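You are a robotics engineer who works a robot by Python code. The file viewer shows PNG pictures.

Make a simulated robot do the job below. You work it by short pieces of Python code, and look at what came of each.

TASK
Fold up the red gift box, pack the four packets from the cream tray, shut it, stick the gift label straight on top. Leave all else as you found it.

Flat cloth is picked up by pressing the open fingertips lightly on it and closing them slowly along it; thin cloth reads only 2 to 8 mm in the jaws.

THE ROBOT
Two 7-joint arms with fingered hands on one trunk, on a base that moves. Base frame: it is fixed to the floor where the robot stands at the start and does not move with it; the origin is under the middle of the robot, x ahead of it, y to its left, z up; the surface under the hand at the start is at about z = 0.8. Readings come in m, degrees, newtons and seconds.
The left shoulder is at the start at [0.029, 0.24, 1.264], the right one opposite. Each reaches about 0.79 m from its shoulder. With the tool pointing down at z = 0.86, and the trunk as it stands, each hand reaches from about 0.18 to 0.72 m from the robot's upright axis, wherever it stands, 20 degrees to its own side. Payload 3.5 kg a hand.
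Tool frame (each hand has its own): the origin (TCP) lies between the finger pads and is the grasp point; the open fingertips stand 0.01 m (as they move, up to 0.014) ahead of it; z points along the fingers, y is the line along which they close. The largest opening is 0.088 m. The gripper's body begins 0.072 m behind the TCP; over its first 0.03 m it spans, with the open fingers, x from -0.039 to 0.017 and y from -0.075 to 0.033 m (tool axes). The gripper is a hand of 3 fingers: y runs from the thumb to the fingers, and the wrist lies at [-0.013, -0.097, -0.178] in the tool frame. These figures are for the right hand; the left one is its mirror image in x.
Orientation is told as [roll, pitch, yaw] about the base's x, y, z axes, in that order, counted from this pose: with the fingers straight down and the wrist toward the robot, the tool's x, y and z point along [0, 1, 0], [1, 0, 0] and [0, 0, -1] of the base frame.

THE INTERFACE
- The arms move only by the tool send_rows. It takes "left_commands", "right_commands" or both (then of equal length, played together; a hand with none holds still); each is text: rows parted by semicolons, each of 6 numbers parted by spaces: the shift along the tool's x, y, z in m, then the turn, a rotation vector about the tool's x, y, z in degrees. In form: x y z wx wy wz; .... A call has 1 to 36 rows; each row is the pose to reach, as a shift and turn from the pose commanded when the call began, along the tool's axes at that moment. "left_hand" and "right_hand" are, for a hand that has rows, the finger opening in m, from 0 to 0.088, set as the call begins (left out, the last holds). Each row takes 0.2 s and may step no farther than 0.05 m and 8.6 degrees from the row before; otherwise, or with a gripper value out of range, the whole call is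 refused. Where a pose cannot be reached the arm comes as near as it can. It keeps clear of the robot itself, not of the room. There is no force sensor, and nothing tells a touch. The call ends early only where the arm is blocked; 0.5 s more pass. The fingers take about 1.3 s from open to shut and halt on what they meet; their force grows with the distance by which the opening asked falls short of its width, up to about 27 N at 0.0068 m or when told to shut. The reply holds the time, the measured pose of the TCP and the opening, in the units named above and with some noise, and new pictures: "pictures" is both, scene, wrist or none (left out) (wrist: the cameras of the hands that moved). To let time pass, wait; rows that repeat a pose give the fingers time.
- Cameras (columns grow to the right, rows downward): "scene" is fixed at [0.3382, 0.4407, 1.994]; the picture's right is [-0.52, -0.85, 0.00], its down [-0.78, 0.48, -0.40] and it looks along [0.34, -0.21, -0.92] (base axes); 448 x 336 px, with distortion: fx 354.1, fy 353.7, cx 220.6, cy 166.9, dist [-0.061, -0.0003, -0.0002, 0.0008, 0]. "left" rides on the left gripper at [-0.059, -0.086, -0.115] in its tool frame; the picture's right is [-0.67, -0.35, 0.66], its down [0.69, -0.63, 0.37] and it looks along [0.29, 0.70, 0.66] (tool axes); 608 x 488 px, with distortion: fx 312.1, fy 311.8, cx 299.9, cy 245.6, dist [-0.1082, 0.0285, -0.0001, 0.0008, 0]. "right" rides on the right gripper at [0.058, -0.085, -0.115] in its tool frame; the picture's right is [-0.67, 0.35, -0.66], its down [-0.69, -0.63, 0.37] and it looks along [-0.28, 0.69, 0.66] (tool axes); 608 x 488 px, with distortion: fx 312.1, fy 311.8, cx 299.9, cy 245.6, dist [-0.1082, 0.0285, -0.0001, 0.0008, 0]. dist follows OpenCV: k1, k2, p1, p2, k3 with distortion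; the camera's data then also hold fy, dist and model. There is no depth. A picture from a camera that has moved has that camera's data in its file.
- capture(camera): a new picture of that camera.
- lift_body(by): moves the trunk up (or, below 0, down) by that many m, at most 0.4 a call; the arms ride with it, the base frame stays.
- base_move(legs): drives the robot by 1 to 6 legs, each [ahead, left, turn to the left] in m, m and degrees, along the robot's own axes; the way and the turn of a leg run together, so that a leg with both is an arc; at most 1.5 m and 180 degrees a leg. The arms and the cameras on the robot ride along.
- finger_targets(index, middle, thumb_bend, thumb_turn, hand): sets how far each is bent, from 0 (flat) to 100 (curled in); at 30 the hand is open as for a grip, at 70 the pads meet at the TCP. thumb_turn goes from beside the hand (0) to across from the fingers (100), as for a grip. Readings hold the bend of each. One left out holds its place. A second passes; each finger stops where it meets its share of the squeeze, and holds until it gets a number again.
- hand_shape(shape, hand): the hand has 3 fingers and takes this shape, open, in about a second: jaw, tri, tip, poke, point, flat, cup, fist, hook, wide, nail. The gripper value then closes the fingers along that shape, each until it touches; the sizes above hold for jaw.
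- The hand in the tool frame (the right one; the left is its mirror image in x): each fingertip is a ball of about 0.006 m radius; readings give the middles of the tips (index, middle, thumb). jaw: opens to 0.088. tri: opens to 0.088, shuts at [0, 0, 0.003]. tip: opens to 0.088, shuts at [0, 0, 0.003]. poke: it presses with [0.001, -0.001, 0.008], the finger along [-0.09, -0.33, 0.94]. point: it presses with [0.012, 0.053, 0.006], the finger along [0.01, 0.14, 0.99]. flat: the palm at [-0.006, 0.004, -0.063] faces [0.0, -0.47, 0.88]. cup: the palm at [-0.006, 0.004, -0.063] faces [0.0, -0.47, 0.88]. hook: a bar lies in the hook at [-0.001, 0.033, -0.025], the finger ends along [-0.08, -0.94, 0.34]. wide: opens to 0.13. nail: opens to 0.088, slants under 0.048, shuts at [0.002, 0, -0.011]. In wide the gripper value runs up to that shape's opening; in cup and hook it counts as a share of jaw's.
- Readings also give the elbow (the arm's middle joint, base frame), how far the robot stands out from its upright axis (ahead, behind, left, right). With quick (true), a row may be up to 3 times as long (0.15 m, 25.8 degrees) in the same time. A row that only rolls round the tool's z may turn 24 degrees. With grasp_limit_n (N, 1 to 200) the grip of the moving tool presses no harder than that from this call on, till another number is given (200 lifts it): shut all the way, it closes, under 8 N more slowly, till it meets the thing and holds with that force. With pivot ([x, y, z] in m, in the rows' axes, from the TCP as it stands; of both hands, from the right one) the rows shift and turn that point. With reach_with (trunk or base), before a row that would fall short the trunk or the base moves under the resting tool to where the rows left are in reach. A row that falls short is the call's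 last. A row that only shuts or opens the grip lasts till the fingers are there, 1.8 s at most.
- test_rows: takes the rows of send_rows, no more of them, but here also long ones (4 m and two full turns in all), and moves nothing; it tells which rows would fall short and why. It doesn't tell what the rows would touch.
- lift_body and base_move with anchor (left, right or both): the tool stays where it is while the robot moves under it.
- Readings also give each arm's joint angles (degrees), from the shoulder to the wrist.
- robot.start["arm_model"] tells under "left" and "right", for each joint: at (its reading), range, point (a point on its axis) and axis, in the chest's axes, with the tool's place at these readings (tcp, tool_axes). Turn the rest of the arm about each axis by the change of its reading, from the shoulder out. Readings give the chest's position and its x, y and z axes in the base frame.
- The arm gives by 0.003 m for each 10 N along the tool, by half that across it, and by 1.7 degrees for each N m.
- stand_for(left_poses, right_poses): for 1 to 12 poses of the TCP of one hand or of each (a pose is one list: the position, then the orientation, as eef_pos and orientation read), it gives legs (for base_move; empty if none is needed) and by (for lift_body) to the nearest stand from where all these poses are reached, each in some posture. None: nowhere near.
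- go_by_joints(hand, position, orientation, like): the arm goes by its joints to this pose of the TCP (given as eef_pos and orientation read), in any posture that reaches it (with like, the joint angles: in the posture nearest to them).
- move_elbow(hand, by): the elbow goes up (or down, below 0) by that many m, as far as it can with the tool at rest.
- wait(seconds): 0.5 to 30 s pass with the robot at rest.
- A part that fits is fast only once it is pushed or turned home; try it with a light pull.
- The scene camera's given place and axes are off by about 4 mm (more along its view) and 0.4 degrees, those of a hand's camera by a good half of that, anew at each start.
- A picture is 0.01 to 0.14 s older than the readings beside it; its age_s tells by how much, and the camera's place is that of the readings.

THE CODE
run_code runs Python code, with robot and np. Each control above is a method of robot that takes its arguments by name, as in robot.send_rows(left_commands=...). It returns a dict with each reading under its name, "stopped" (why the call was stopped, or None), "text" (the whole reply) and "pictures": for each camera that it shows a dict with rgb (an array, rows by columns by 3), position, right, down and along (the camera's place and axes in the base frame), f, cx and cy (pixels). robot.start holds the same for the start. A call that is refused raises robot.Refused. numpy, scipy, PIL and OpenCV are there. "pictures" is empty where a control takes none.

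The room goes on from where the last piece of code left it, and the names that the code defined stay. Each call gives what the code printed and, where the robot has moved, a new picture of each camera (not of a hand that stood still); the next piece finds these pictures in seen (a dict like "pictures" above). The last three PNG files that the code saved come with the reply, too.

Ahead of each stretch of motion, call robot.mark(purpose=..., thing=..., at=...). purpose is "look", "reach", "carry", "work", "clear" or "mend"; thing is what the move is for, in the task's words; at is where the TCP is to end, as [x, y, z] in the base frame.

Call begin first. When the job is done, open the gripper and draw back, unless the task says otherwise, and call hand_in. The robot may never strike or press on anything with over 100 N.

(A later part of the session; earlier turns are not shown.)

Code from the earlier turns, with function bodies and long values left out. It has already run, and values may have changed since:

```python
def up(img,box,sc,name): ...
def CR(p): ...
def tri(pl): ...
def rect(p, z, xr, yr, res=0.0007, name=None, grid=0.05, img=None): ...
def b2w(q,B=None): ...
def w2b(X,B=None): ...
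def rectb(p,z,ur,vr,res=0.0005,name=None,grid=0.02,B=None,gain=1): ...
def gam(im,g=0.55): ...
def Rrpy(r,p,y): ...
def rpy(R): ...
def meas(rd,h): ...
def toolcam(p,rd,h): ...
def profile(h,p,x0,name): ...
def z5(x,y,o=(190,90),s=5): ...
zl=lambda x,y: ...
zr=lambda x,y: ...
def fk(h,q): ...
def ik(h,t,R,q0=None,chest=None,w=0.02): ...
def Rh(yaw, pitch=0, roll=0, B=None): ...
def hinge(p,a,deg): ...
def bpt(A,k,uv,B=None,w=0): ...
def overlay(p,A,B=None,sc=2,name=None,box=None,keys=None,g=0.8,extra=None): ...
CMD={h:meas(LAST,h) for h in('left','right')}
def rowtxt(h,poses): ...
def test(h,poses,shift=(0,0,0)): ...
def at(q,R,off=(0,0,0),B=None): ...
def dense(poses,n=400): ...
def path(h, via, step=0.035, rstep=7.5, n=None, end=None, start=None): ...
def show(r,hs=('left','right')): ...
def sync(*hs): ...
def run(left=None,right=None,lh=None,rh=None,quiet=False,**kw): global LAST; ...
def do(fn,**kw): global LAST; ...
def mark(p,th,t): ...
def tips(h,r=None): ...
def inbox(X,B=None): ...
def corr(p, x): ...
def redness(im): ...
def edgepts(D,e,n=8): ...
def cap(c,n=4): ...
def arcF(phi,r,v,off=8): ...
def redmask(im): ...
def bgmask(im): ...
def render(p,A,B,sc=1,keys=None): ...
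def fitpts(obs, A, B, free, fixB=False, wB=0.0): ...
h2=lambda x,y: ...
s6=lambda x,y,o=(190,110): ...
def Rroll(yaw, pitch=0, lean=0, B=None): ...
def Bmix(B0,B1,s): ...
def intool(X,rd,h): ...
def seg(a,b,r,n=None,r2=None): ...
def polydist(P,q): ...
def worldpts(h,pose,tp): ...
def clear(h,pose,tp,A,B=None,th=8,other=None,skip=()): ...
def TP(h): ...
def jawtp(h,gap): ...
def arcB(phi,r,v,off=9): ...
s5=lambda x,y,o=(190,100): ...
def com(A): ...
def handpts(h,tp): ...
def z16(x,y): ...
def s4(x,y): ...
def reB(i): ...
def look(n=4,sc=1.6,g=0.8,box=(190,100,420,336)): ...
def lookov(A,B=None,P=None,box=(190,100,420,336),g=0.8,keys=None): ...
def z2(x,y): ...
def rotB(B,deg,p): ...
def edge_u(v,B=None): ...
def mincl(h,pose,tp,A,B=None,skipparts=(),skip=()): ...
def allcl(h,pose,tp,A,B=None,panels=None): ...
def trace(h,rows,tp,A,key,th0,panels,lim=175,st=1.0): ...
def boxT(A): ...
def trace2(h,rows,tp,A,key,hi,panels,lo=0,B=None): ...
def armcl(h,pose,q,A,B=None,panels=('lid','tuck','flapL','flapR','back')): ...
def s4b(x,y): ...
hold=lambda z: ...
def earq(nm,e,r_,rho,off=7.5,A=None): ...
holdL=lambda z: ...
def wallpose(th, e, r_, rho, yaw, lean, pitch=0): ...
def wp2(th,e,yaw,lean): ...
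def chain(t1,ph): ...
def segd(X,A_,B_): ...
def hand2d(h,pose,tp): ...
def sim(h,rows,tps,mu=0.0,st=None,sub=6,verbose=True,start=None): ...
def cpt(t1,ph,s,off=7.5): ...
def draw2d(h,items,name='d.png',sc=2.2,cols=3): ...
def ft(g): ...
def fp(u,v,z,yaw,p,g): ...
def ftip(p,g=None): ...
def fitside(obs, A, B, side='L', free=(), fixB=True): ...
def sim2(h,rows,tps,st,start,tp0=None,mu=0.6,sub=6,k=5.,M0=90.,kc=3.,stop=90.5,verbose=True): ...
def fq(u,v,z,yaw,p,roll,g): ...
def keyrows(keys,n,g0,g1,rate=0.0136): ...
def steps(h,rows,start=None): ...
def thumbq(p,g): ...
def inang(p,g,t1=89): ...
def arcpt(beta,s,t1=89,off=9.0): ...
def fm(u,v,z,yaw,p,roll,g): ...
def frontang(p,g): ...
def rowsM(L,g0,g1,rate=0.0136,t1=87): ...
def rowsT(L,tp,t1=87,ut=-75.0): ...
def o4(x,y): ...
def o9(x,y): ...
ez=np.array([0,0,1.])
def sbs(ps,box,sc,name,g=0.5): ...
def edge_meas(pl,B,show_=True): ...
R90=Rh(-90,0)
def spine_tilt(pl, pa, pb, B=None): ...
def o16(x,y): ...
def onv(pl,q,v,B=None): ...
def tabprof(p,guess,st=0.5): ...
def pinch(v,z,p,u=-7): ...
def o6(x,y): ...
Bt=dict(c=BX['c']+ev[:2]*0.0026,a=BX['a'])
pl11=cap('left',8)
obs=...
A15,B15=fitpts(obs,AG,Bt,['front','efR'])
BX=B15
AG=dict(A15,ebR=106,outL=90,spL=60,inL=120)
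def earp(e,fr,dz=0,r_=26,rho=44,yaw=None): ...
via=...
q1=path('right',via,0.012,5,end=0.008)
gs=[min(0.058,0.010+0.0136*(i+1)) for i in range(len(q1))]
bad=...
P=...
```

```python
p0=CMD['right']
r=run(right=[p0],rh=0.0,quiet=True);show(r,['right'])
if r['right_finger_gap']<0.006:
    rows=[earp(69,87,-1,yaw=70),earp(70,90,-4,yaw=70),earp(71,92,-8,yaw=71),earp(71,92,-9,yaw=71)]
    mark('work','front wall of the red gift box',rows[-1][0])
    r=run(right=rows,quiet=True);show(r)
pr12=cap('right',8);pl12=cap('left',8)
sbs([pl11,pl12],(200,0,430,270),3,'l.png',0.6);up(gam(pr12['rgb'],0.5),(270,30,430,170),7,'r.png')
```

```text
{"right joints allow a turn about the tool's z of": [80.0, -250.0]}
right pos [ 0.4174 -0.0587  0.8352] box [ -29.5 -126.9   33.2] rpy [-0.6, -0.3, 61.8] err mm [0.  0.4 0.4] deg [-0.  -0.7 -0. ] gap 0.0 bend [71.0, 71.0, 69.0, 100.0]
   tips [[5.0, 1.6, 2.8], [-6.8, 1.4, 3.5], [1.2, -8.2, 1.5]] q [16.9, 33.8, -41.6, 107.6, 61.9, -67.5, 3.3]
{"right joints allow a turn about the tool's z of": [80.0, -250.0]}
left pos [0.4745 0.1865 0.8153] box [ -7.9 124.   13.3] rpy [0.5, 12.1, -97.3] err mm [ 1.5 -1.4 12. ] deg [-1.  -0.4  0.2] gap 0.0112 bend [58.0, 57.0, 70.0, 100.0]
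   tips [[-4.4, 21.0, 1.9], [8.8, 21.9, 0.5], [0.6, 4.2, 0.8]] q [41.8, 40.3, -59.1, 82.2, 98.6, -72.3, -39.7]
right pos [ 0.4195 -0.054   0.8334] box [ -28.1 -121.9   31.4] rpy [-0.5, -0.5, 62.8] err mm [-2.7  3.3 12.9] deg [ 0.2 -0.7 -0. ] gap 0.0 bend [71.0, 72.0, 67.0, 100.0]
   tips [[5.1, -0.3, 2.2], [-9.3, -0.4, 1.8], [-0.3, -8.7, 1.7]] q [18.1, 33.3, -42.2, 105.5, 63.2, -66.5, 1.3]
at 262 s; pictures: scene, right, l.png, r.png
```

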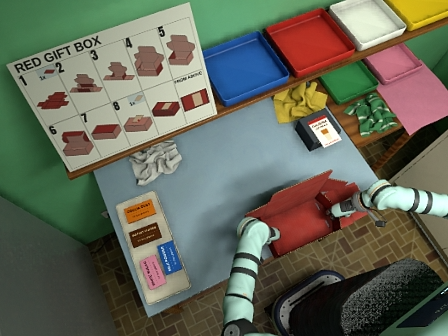

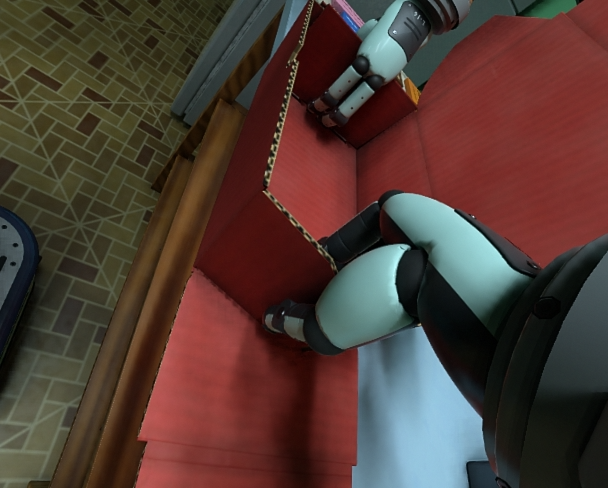

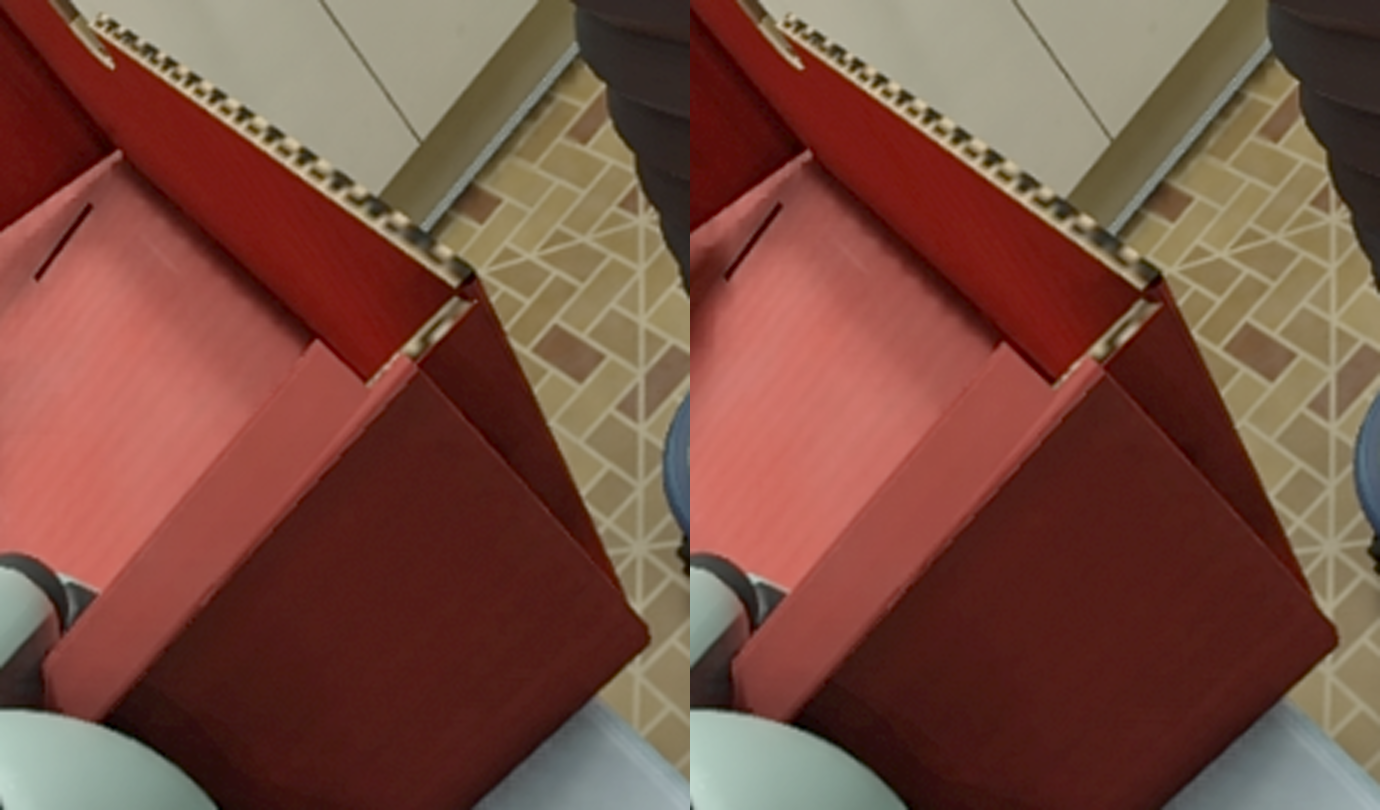

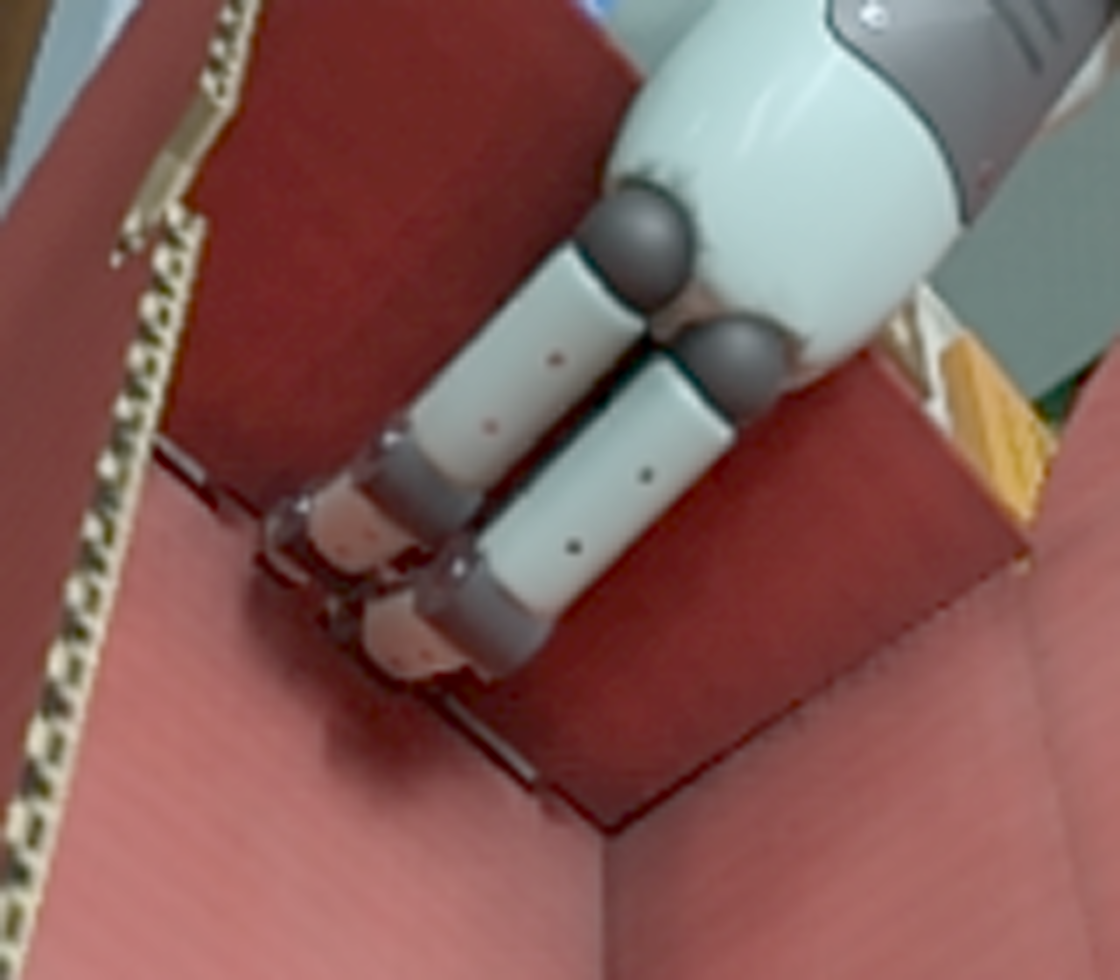

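```python
pl_=pinch(111,1,13) if False else (CMD['left'][0]+ez*0.005,CMD['left'][1])
for lim in (17,14,12,10,8.5):
    r=run(left=[pl_,pl_],grasp_limit_n=lim,quiet=True)
    eR=(meas(r,'right')[0]-CMD['right'][0])*1000
    print(lim,'R err',eR.round(1),'L gap',r['left_finger_gap'],r['left_bend'],(np.array(r['left_fingertips'])*1000).round(1).tolist(),'Lz',inbox(meas(r,'left')[0]))
    if eR[2]<10: break
pr13=cap('right',6);pl13=cap('left',6)
sbs([pl12,pl13],(0,0,430,270),2,'l.png',0.6);sbs([pr12,pr13],(270,30,430,170),5,'r.png')
```

```text
{"left joints allow a turn about the tool's z of": [200.0, -150.0]}
17 R err [-0.8  2.8 11.2] L gap 0.0108 [58.0, 56.0, 70.0, 100.0] [[-4.4, 21.0, 1.9], [8.3, 22.3, 2.4], [0.6, 4.2, 0.8]] Lz [ -7.9 123.8  13.7]
{"left joints allow a turn about the tool's z of": [200.0, -150.0]}
14 R err [-0.8  2.8 11.2] L gap 0.0113 [58.0, 56.0, 70.0, 100.0] [[-4.4, 21.0, 1.9], [9.2, 23.3, 1.8], [0.6, 4.2, 0.8]] Lz [ -8.5 123.1  14.5]
{"left joints allow a turn about the tool's z of": [200.0, -150.0]}
12 R err [-0.8  2.7 11.2] L gap 0.0103 [58.0, 55.0, 70.0, 100.0] [[-4.4, 21.0, 1.9], [10.2, 23.1, 1.9], [-0.6, 3.4, 1.8]] Lz [ -8.5 122.9  14.8]
{"left joints allow a turn about the tool's z of": [200.0, -150.0]}
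10 R err [-0.8  2.6 11.1] L gap 0.0113 [58.0, 55.0, 70.0, 100.0] [[-4.4, 21.0, 1.9], [10.2, 23.1, 1.9], [-0.1, 3.3, 1.0]] Lz [ -8.5 122.8  14.5]
{"left joints allow a turn about the tool's z of": [200.0, -150.0]}
8.5 R err [-0.9  2.6 11.1] L gap 0.0113 [58.0, 55.0, 70.0, 100.0] [[-4.4, 21.0, 1.9], [10.2, 23.1, 1.9], [-0.1, 3.3, 1.0]] Lz [ -8.5 122.7  14.5]
at 265 s; pictures: scene, l.png, r.png
```

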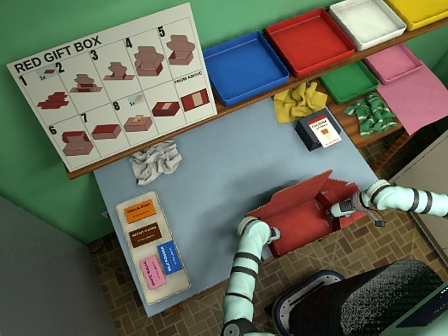

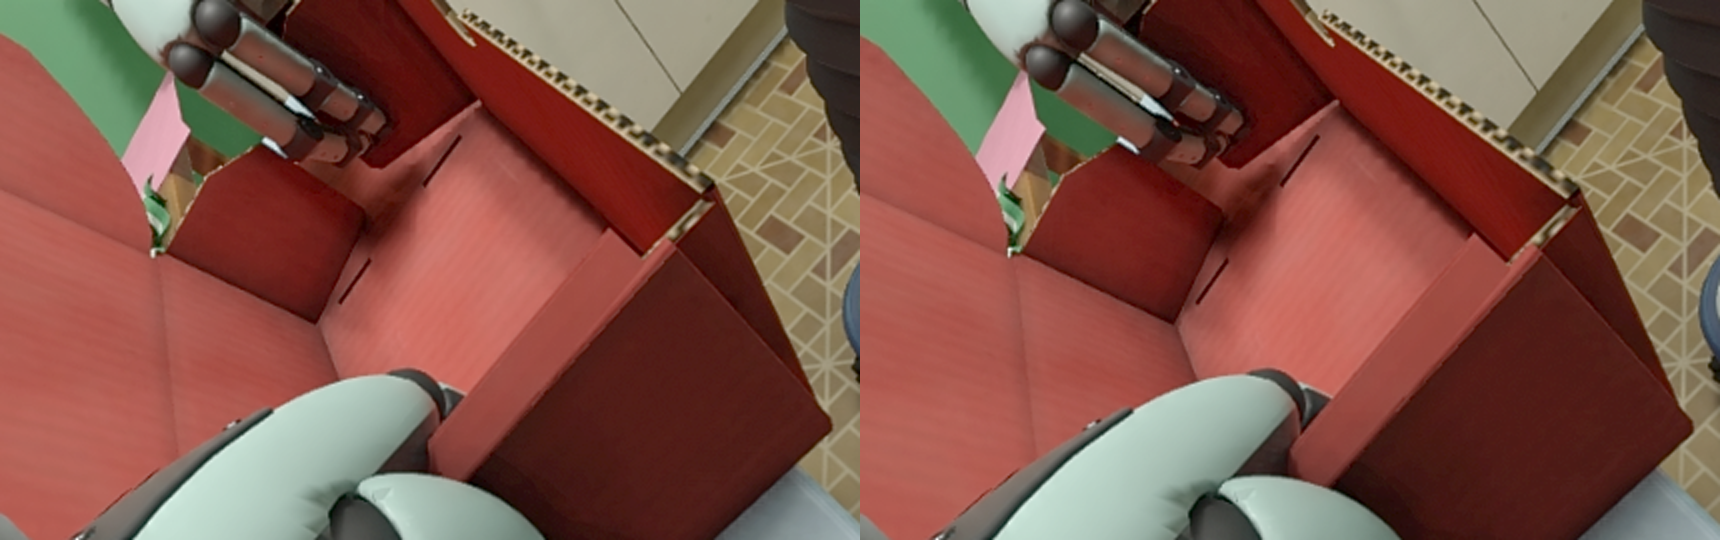

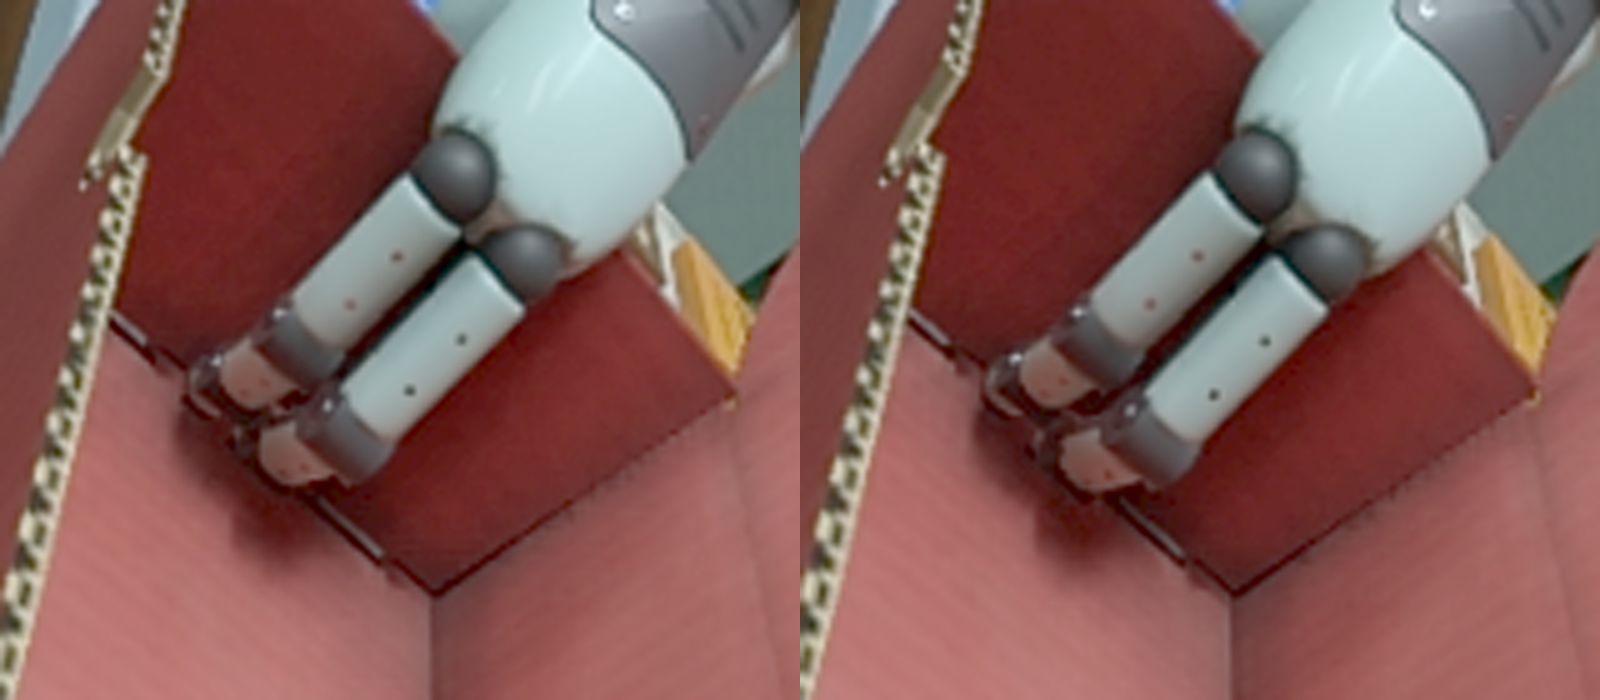

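```python
pl_=(CMD['left'][0]+ez*0.007,CMD['left'][1])
for lim in (8,6,4,2):
    r=run(left=[pl_,pl_],grasp_limit_n=lim,quiet=True)
    eR=(meas(r,'right')[0]-CMD['right'][0])*1000
    print(lim,'R err',eR.round(1),'L gap',r['left_finger_gap'],r['left_bend'],(np.array(r['left_fingertips'])*1000).round(1).tolist(),'Lz',inbox(meas(r,'left')[0]),inbox(CMD['left'][0]))
    if eR[2]<8.5: break
pr14=cap('right',6);pl14=cap('left',6)
sbs([pl13,pl14],(0,0,430,270),2,'l.png',0.6);sbs([pr13,pr14],(270,30,430,170),5,'r.png')
```

```text
{"left joints allow a turn about the tool's z of": [200.0, -150.0]}
8 R err [-0.4  2.9 10.9] L gap 0.0121 [54.0, 52.0, 70.0, 100.0] [[-5.5, 24.1, 2.9], [9.6, 25.8, 3.3], [0.3, 4.0, 0.9]] Lz [ -8.2 125.   16.5] [ -9.6 125.2  13.3]
{"left joints allow a turn about the tool's z of": [200.0, -150.0]}
6 R err [-0.4  2.9 10.8] L gap 0.0122 [54.0, 52.0, 71.0, 100.0] [[-5.5, 24.1, 2.9], [9.6, 25.8, 3.3], [0.1, 2.8, 1.3]] Lz [ -8.2 124.8  16.6] [ -9.6 125.2  13.3]
{"left joints allow a turn about the tool's z of": [200.0, -150.0]}
4 R err [-0.4  2.9 10.8] L gap 0.0164 [54.0, 51.0, 72.0, 100.0] [[-3.3, 25.1, 3.1], [9.8, 27.4, 2.5], [-0.4, 1.8, 0.5]] Lz [ -8.3 124.8  16.6] [ -9.6 125.2  13.3]
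{"left joints allow a turn about the tool's z of": [200.0, -150.0]}
2 R err [-0.4  2.8 10.8] L gap 0.013 [53.0, 50.0, 70.0, 100.0] [[-5.3, 25.3, 3.3], [9.8, 27.3, 3.1], [-0.1, 2.5, 2.3]] Lz [ -6.6 123.3  15.4] [ -9.6 125.2  13.3]
at 268 s; pictures: scene, l.png, r.png
```

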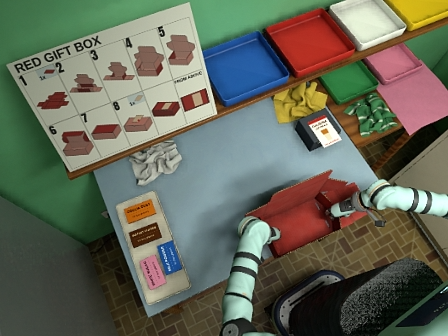

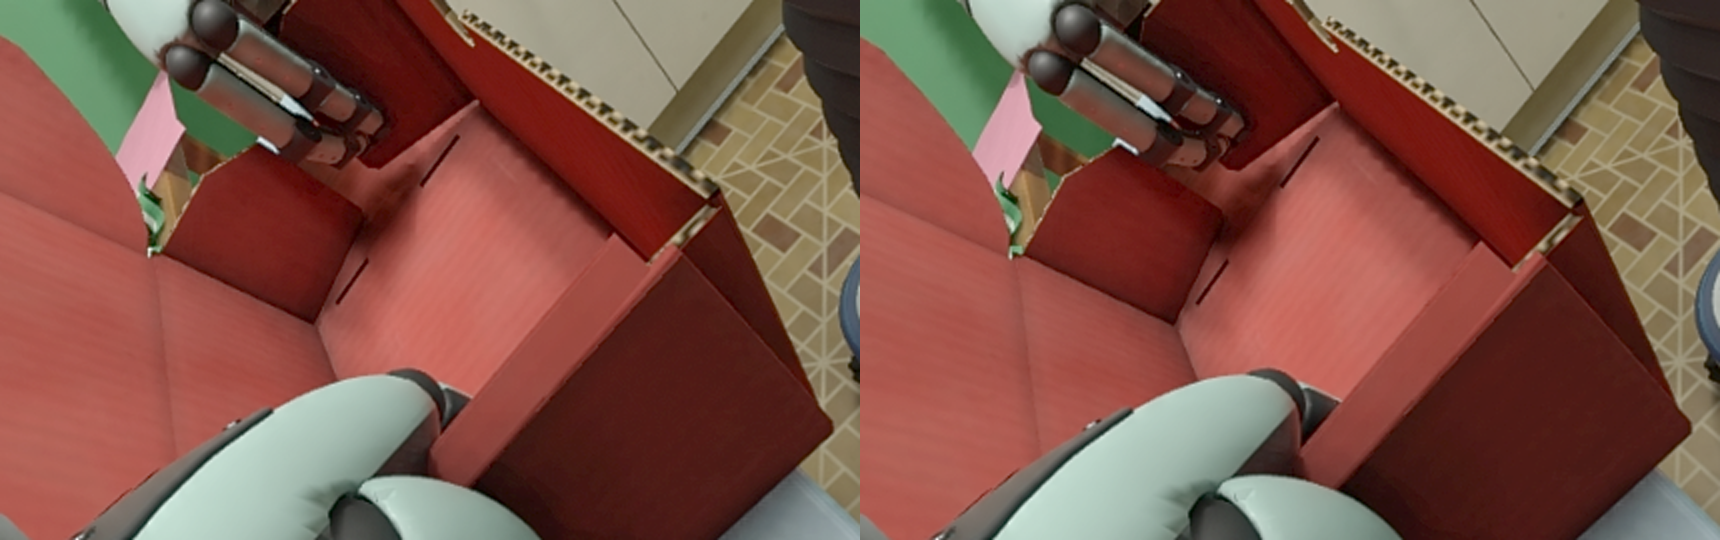

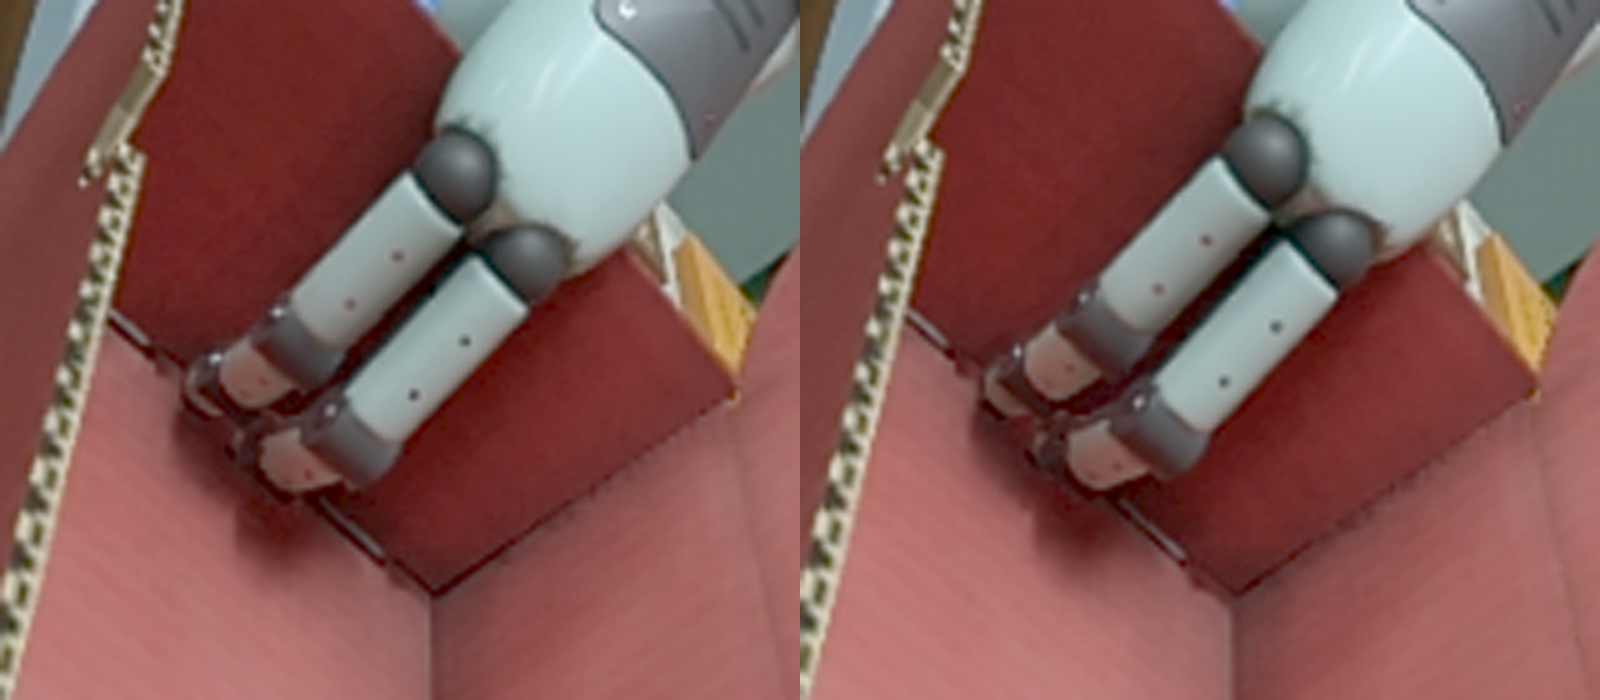

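```python
tr,Rr=CMD['right']
via=[at((-9,121,32),Rh(-90,10)),at((-8,114,70),Rh(-90,4)),at((-7,111,102),Rh(-90,0))]
u1=path('left',via,0.025,6,end=0.012)
mark('reach','top of the left double wall',at((-7,111,93),R90)[0])
print(test('left',u1))
r=run(left=u1,right=[(tr+ez*0.004,Rr)],lh=0.044,grasp_limit_n=200,quiet=True);show(r)
P=lookov(AG,keys=['spL','outL','front','back'])
sbs([pr14,P['right']],(270,30,430,170),5,'r.png')
```

```text
['every row is in reach']
{"left joints allow a turn about the tool's z of": [200.0, -160.0], "right joints allow a turn about the tool's z of": [80.0, -250.0]}
left pos [0.4741 0.1755 0.903 ] box [ -6.7 113.  101. ] rpy [0.0, 0.4, -98.3] err mm [ 0.5  2.  -1. ] deg [ 0.4 -0.1 -0.1] gap 0.043 bend [49.0, 51.0, 52.0, 100.0]
   tips [[-5.1, 27.7, 3.9], [9.9, 27.6, 3.2], [0.2, -28.3, 1.9]] q [42.7, 48.5, -52.4, 93.4, 114.2, -75.3, -39.9]
right pos [ 0.4237 -0.0562  0.8266] box [ -23.7 -123.5   24.6] rpy [0.0, -0.1, 62.7] err mm [1.5 1.1 2.1] deg [ 0.1 -0.  -0.1] gap 0.0 bend [71.0, 72.0, 67.0, 100.0]
   tips [[3.5, 0.2, 1.9], [-8.8, -0.3, 3.8], [0.5, -8.9, 2.1]] q [17.9, 33.3, -42.3, 105.0, 63.0, -66.2, 1.0]
at 270 s; pictures: scene, right, left, s.png, l.png, r.png
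```

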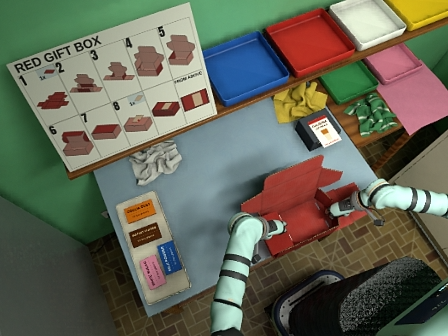

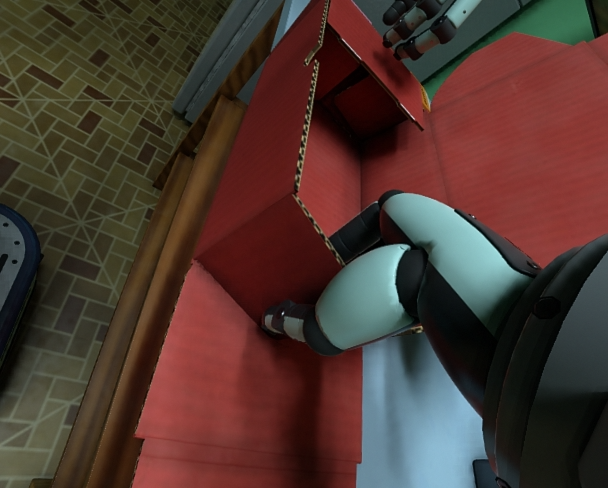

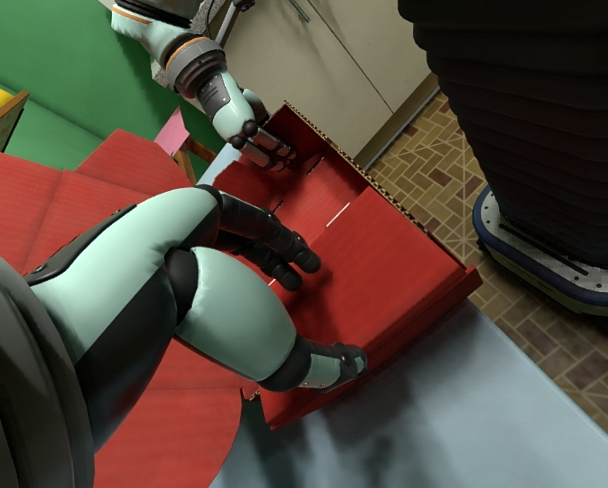

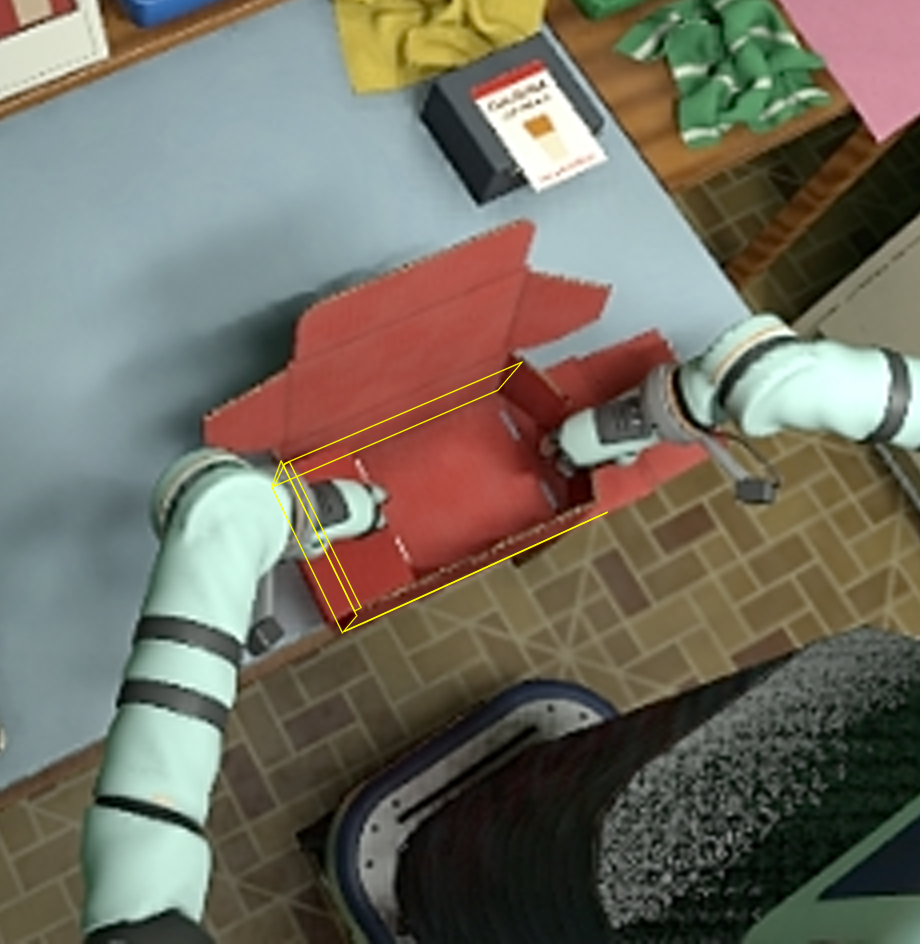

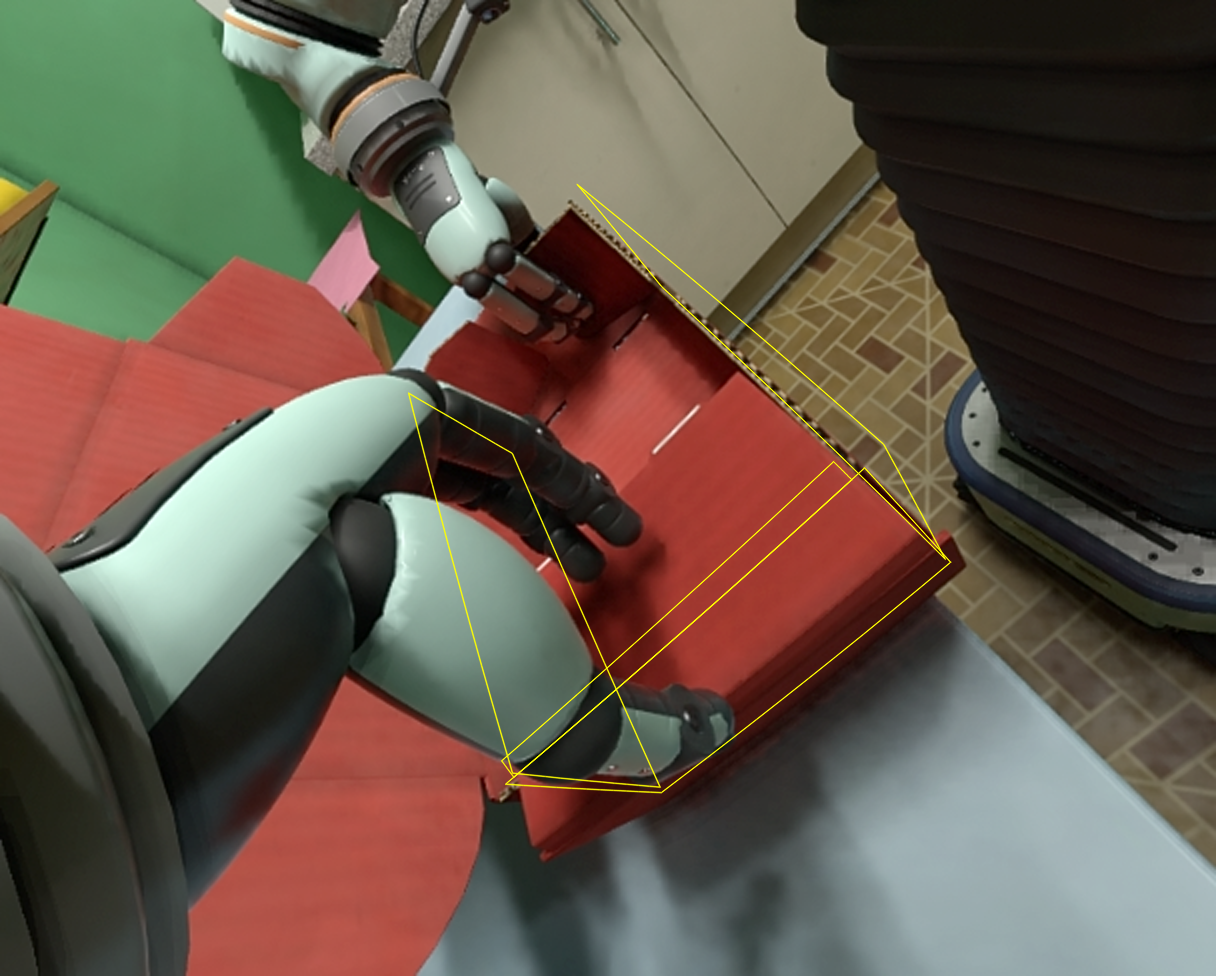

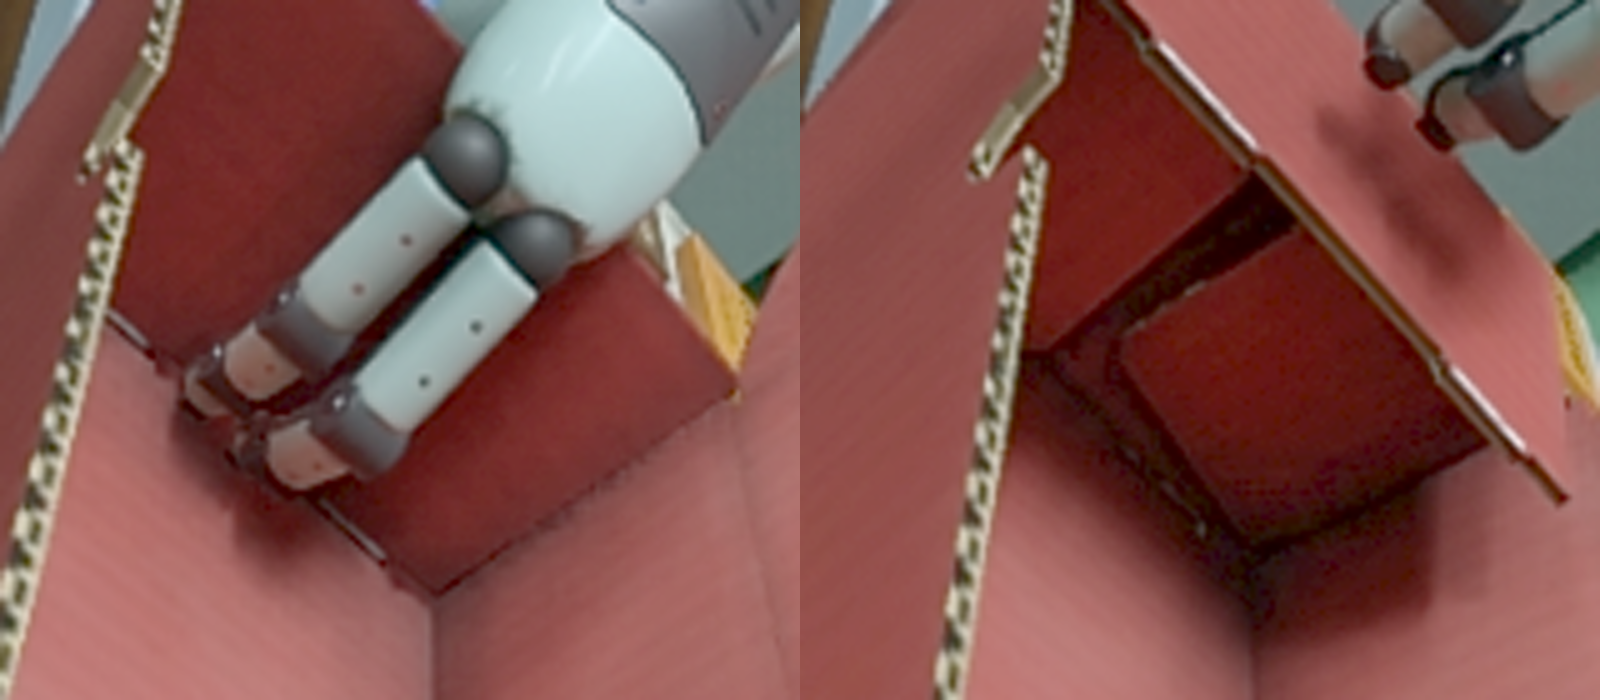

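```python
pl15=cap('left',12);pr15=cap('right',12)
up(gam(pl15['rgb'],0.5),(420,220,500,310),12,'l.png')
up(gam(pl15['rgb'],0.5),(225,370,315,445),12,'s.png')
up(gam(pr15['rgb'],0.5),(290,0,450,170),6,'r.png')
print(inbox(pl15['position']))
```

```text
[-63.8 193.6 213.8]
at 270 s; pictures: l.png, s.png, r.png
```

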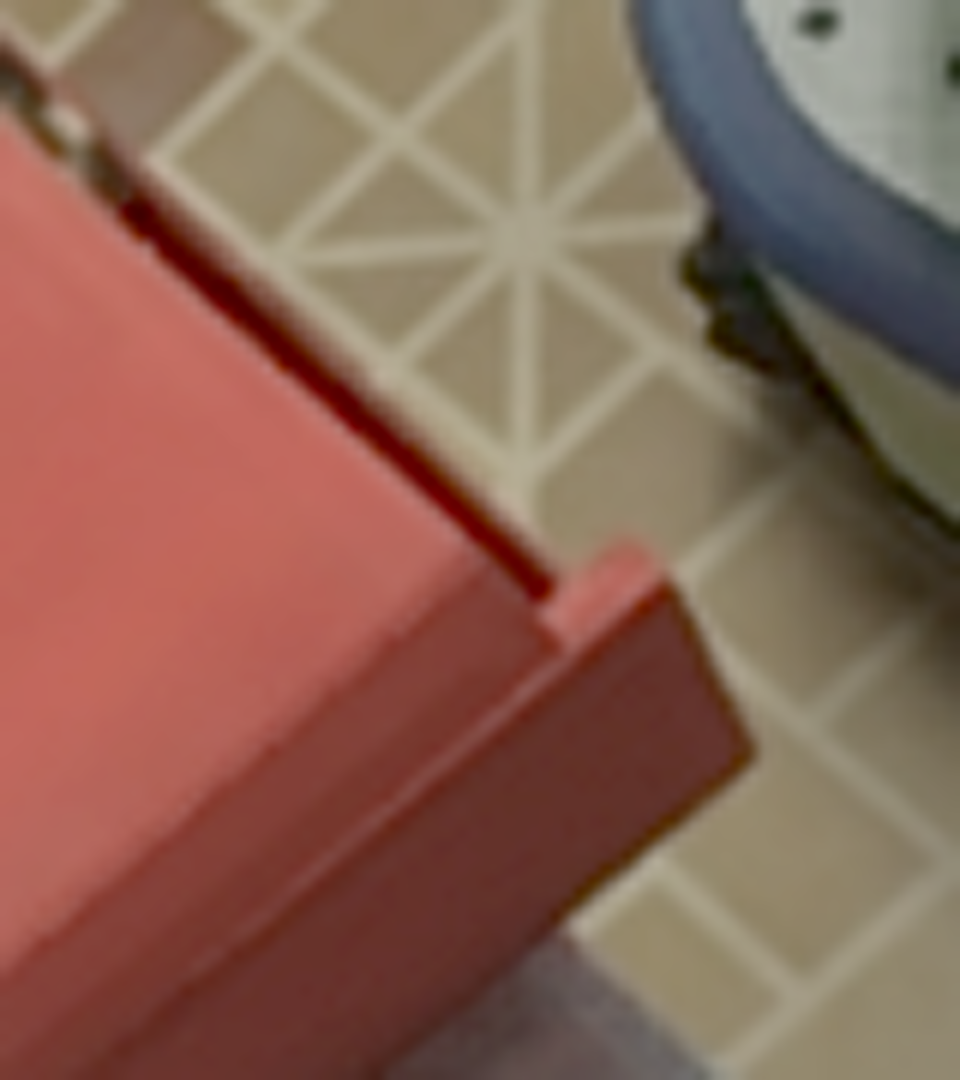

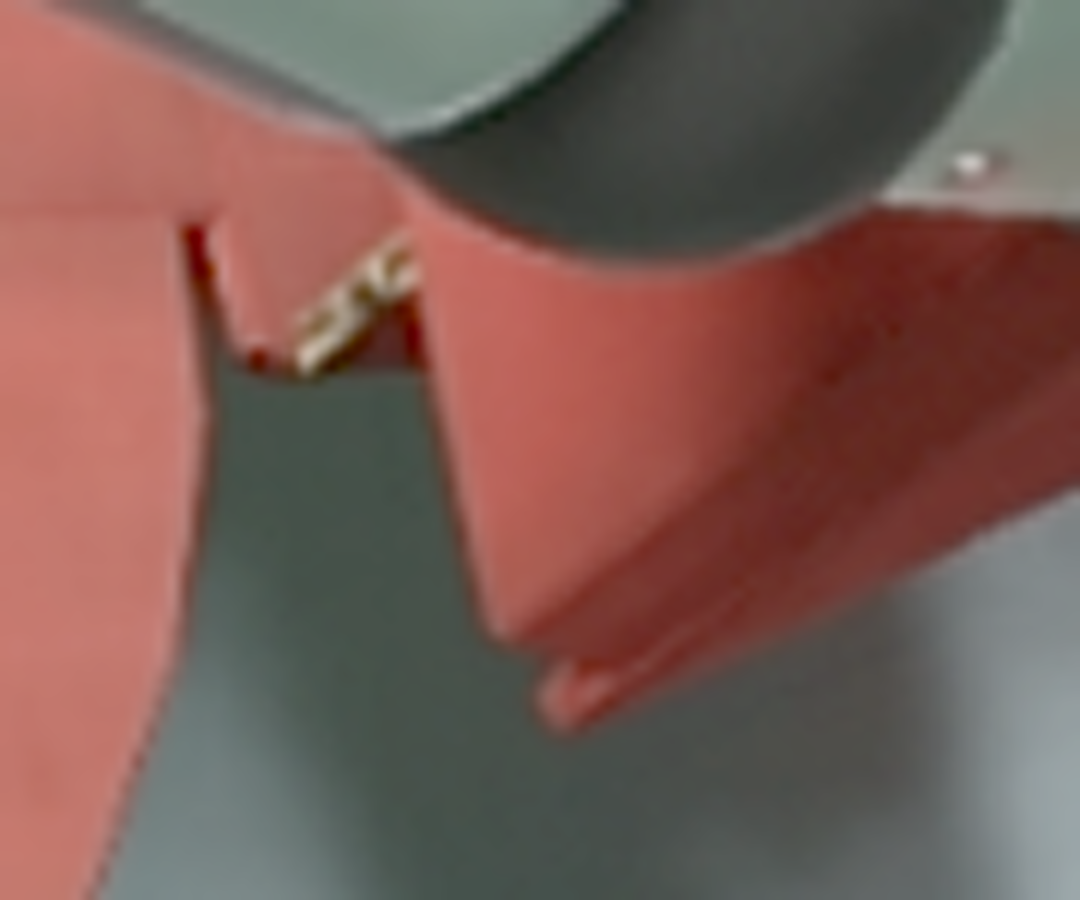

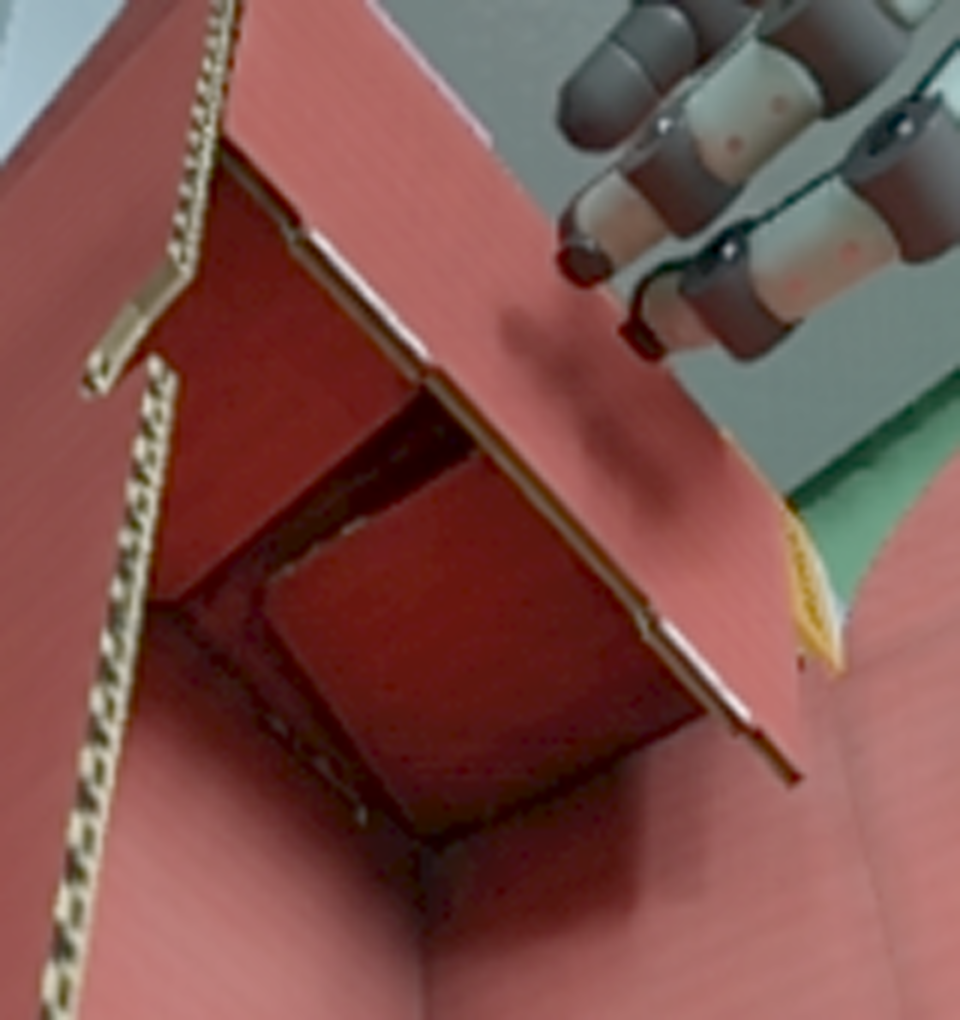

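```python
P={'left':pl15,'right':pr15,'scene':cap('scene',8)}
def c12(x,y,o): return np.array([o[0]+(x+0.5)/12-0.5,o[1]+(y+0.5)/12-0.5])
AG.update(front=91.5,outL=70,spL=50,inL=60,back=75,lid=-10,ebL=80,efL=80,ebR=70,efR=71)
obs=[(pl15,c12(650,565,(420,220)),'outL',(-68,192)),(pl15,c12(752,750,(420,220)),'base',(-68,113.7)),(pl15,c12(555,710,(225,370)),'outL',(68,192)),(pl15,z2(738,373),'inL',(-60.5,275),-1.2),
(pr15,np.array([290+797/6,778/6]),'inL',(60.5,275)),(pr15,np.array([290+428/6,848/6]),'base',(66.5,110)),(pr15,np.array([193,261.]),'base',(-68,-112)),(pr15,np.array([297,193.]),'front',(-146,-110.5)),
(pl15,c12(258,358,(225,370)),'back',(146,110.5)),(pl15,z2(570,203),'front',(-146,-110.5)),(pl15,z2(127,340),'lid',(274,-102)),(pl15,z2(235,258),'flapR',(245,-171)),(pr15,np.array([137,436.]),'outR',(-68,-192)),(pr15,np.array([362,462.]),'outR',(68,-192))]
A16,B16=fitpts(obs,AG,BX,['front','outL','inL','back','lid','flapR'])
BX=B16;AG=A16;ev=np.array([-np.sin(BX['a']),np.cos(BX['a']),0]);eu=np.array([np.cos(BX['a']),np.sin(BX['a']),0])
print(inbox(bpt(AG,'inL',[(0,198),(0,275)])),inbox(bpt(AG,'ebL',[(141,146),(127,173)])),[round(edge_u(v)) for v in(-275,-192,-112,0,112)])
lookov(AG,P=P);
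```

```text
c [0.4646 0.0637] yaw -7.47 {'front': 91.6, 'outL': 73.1, 'inL': 61.1, 'back': 81.5, 'lid': -1.3, 'flapR': 27.3} res [0.7 2.5 1.2 2.2 2.  3.6 0.9 3.2 0.5 4.  0.4 2.9 0.3 0.9]
[[ -0.  132.3  81.1]
 [ -0.   55.5  75.4]] [[ 43.8 116.7  77.9]
 [ 15.5 121.4  68. ]] [-38, -41, -44, -49, -53]
at 270 s; pictures: s.png, l.png, r.png
```

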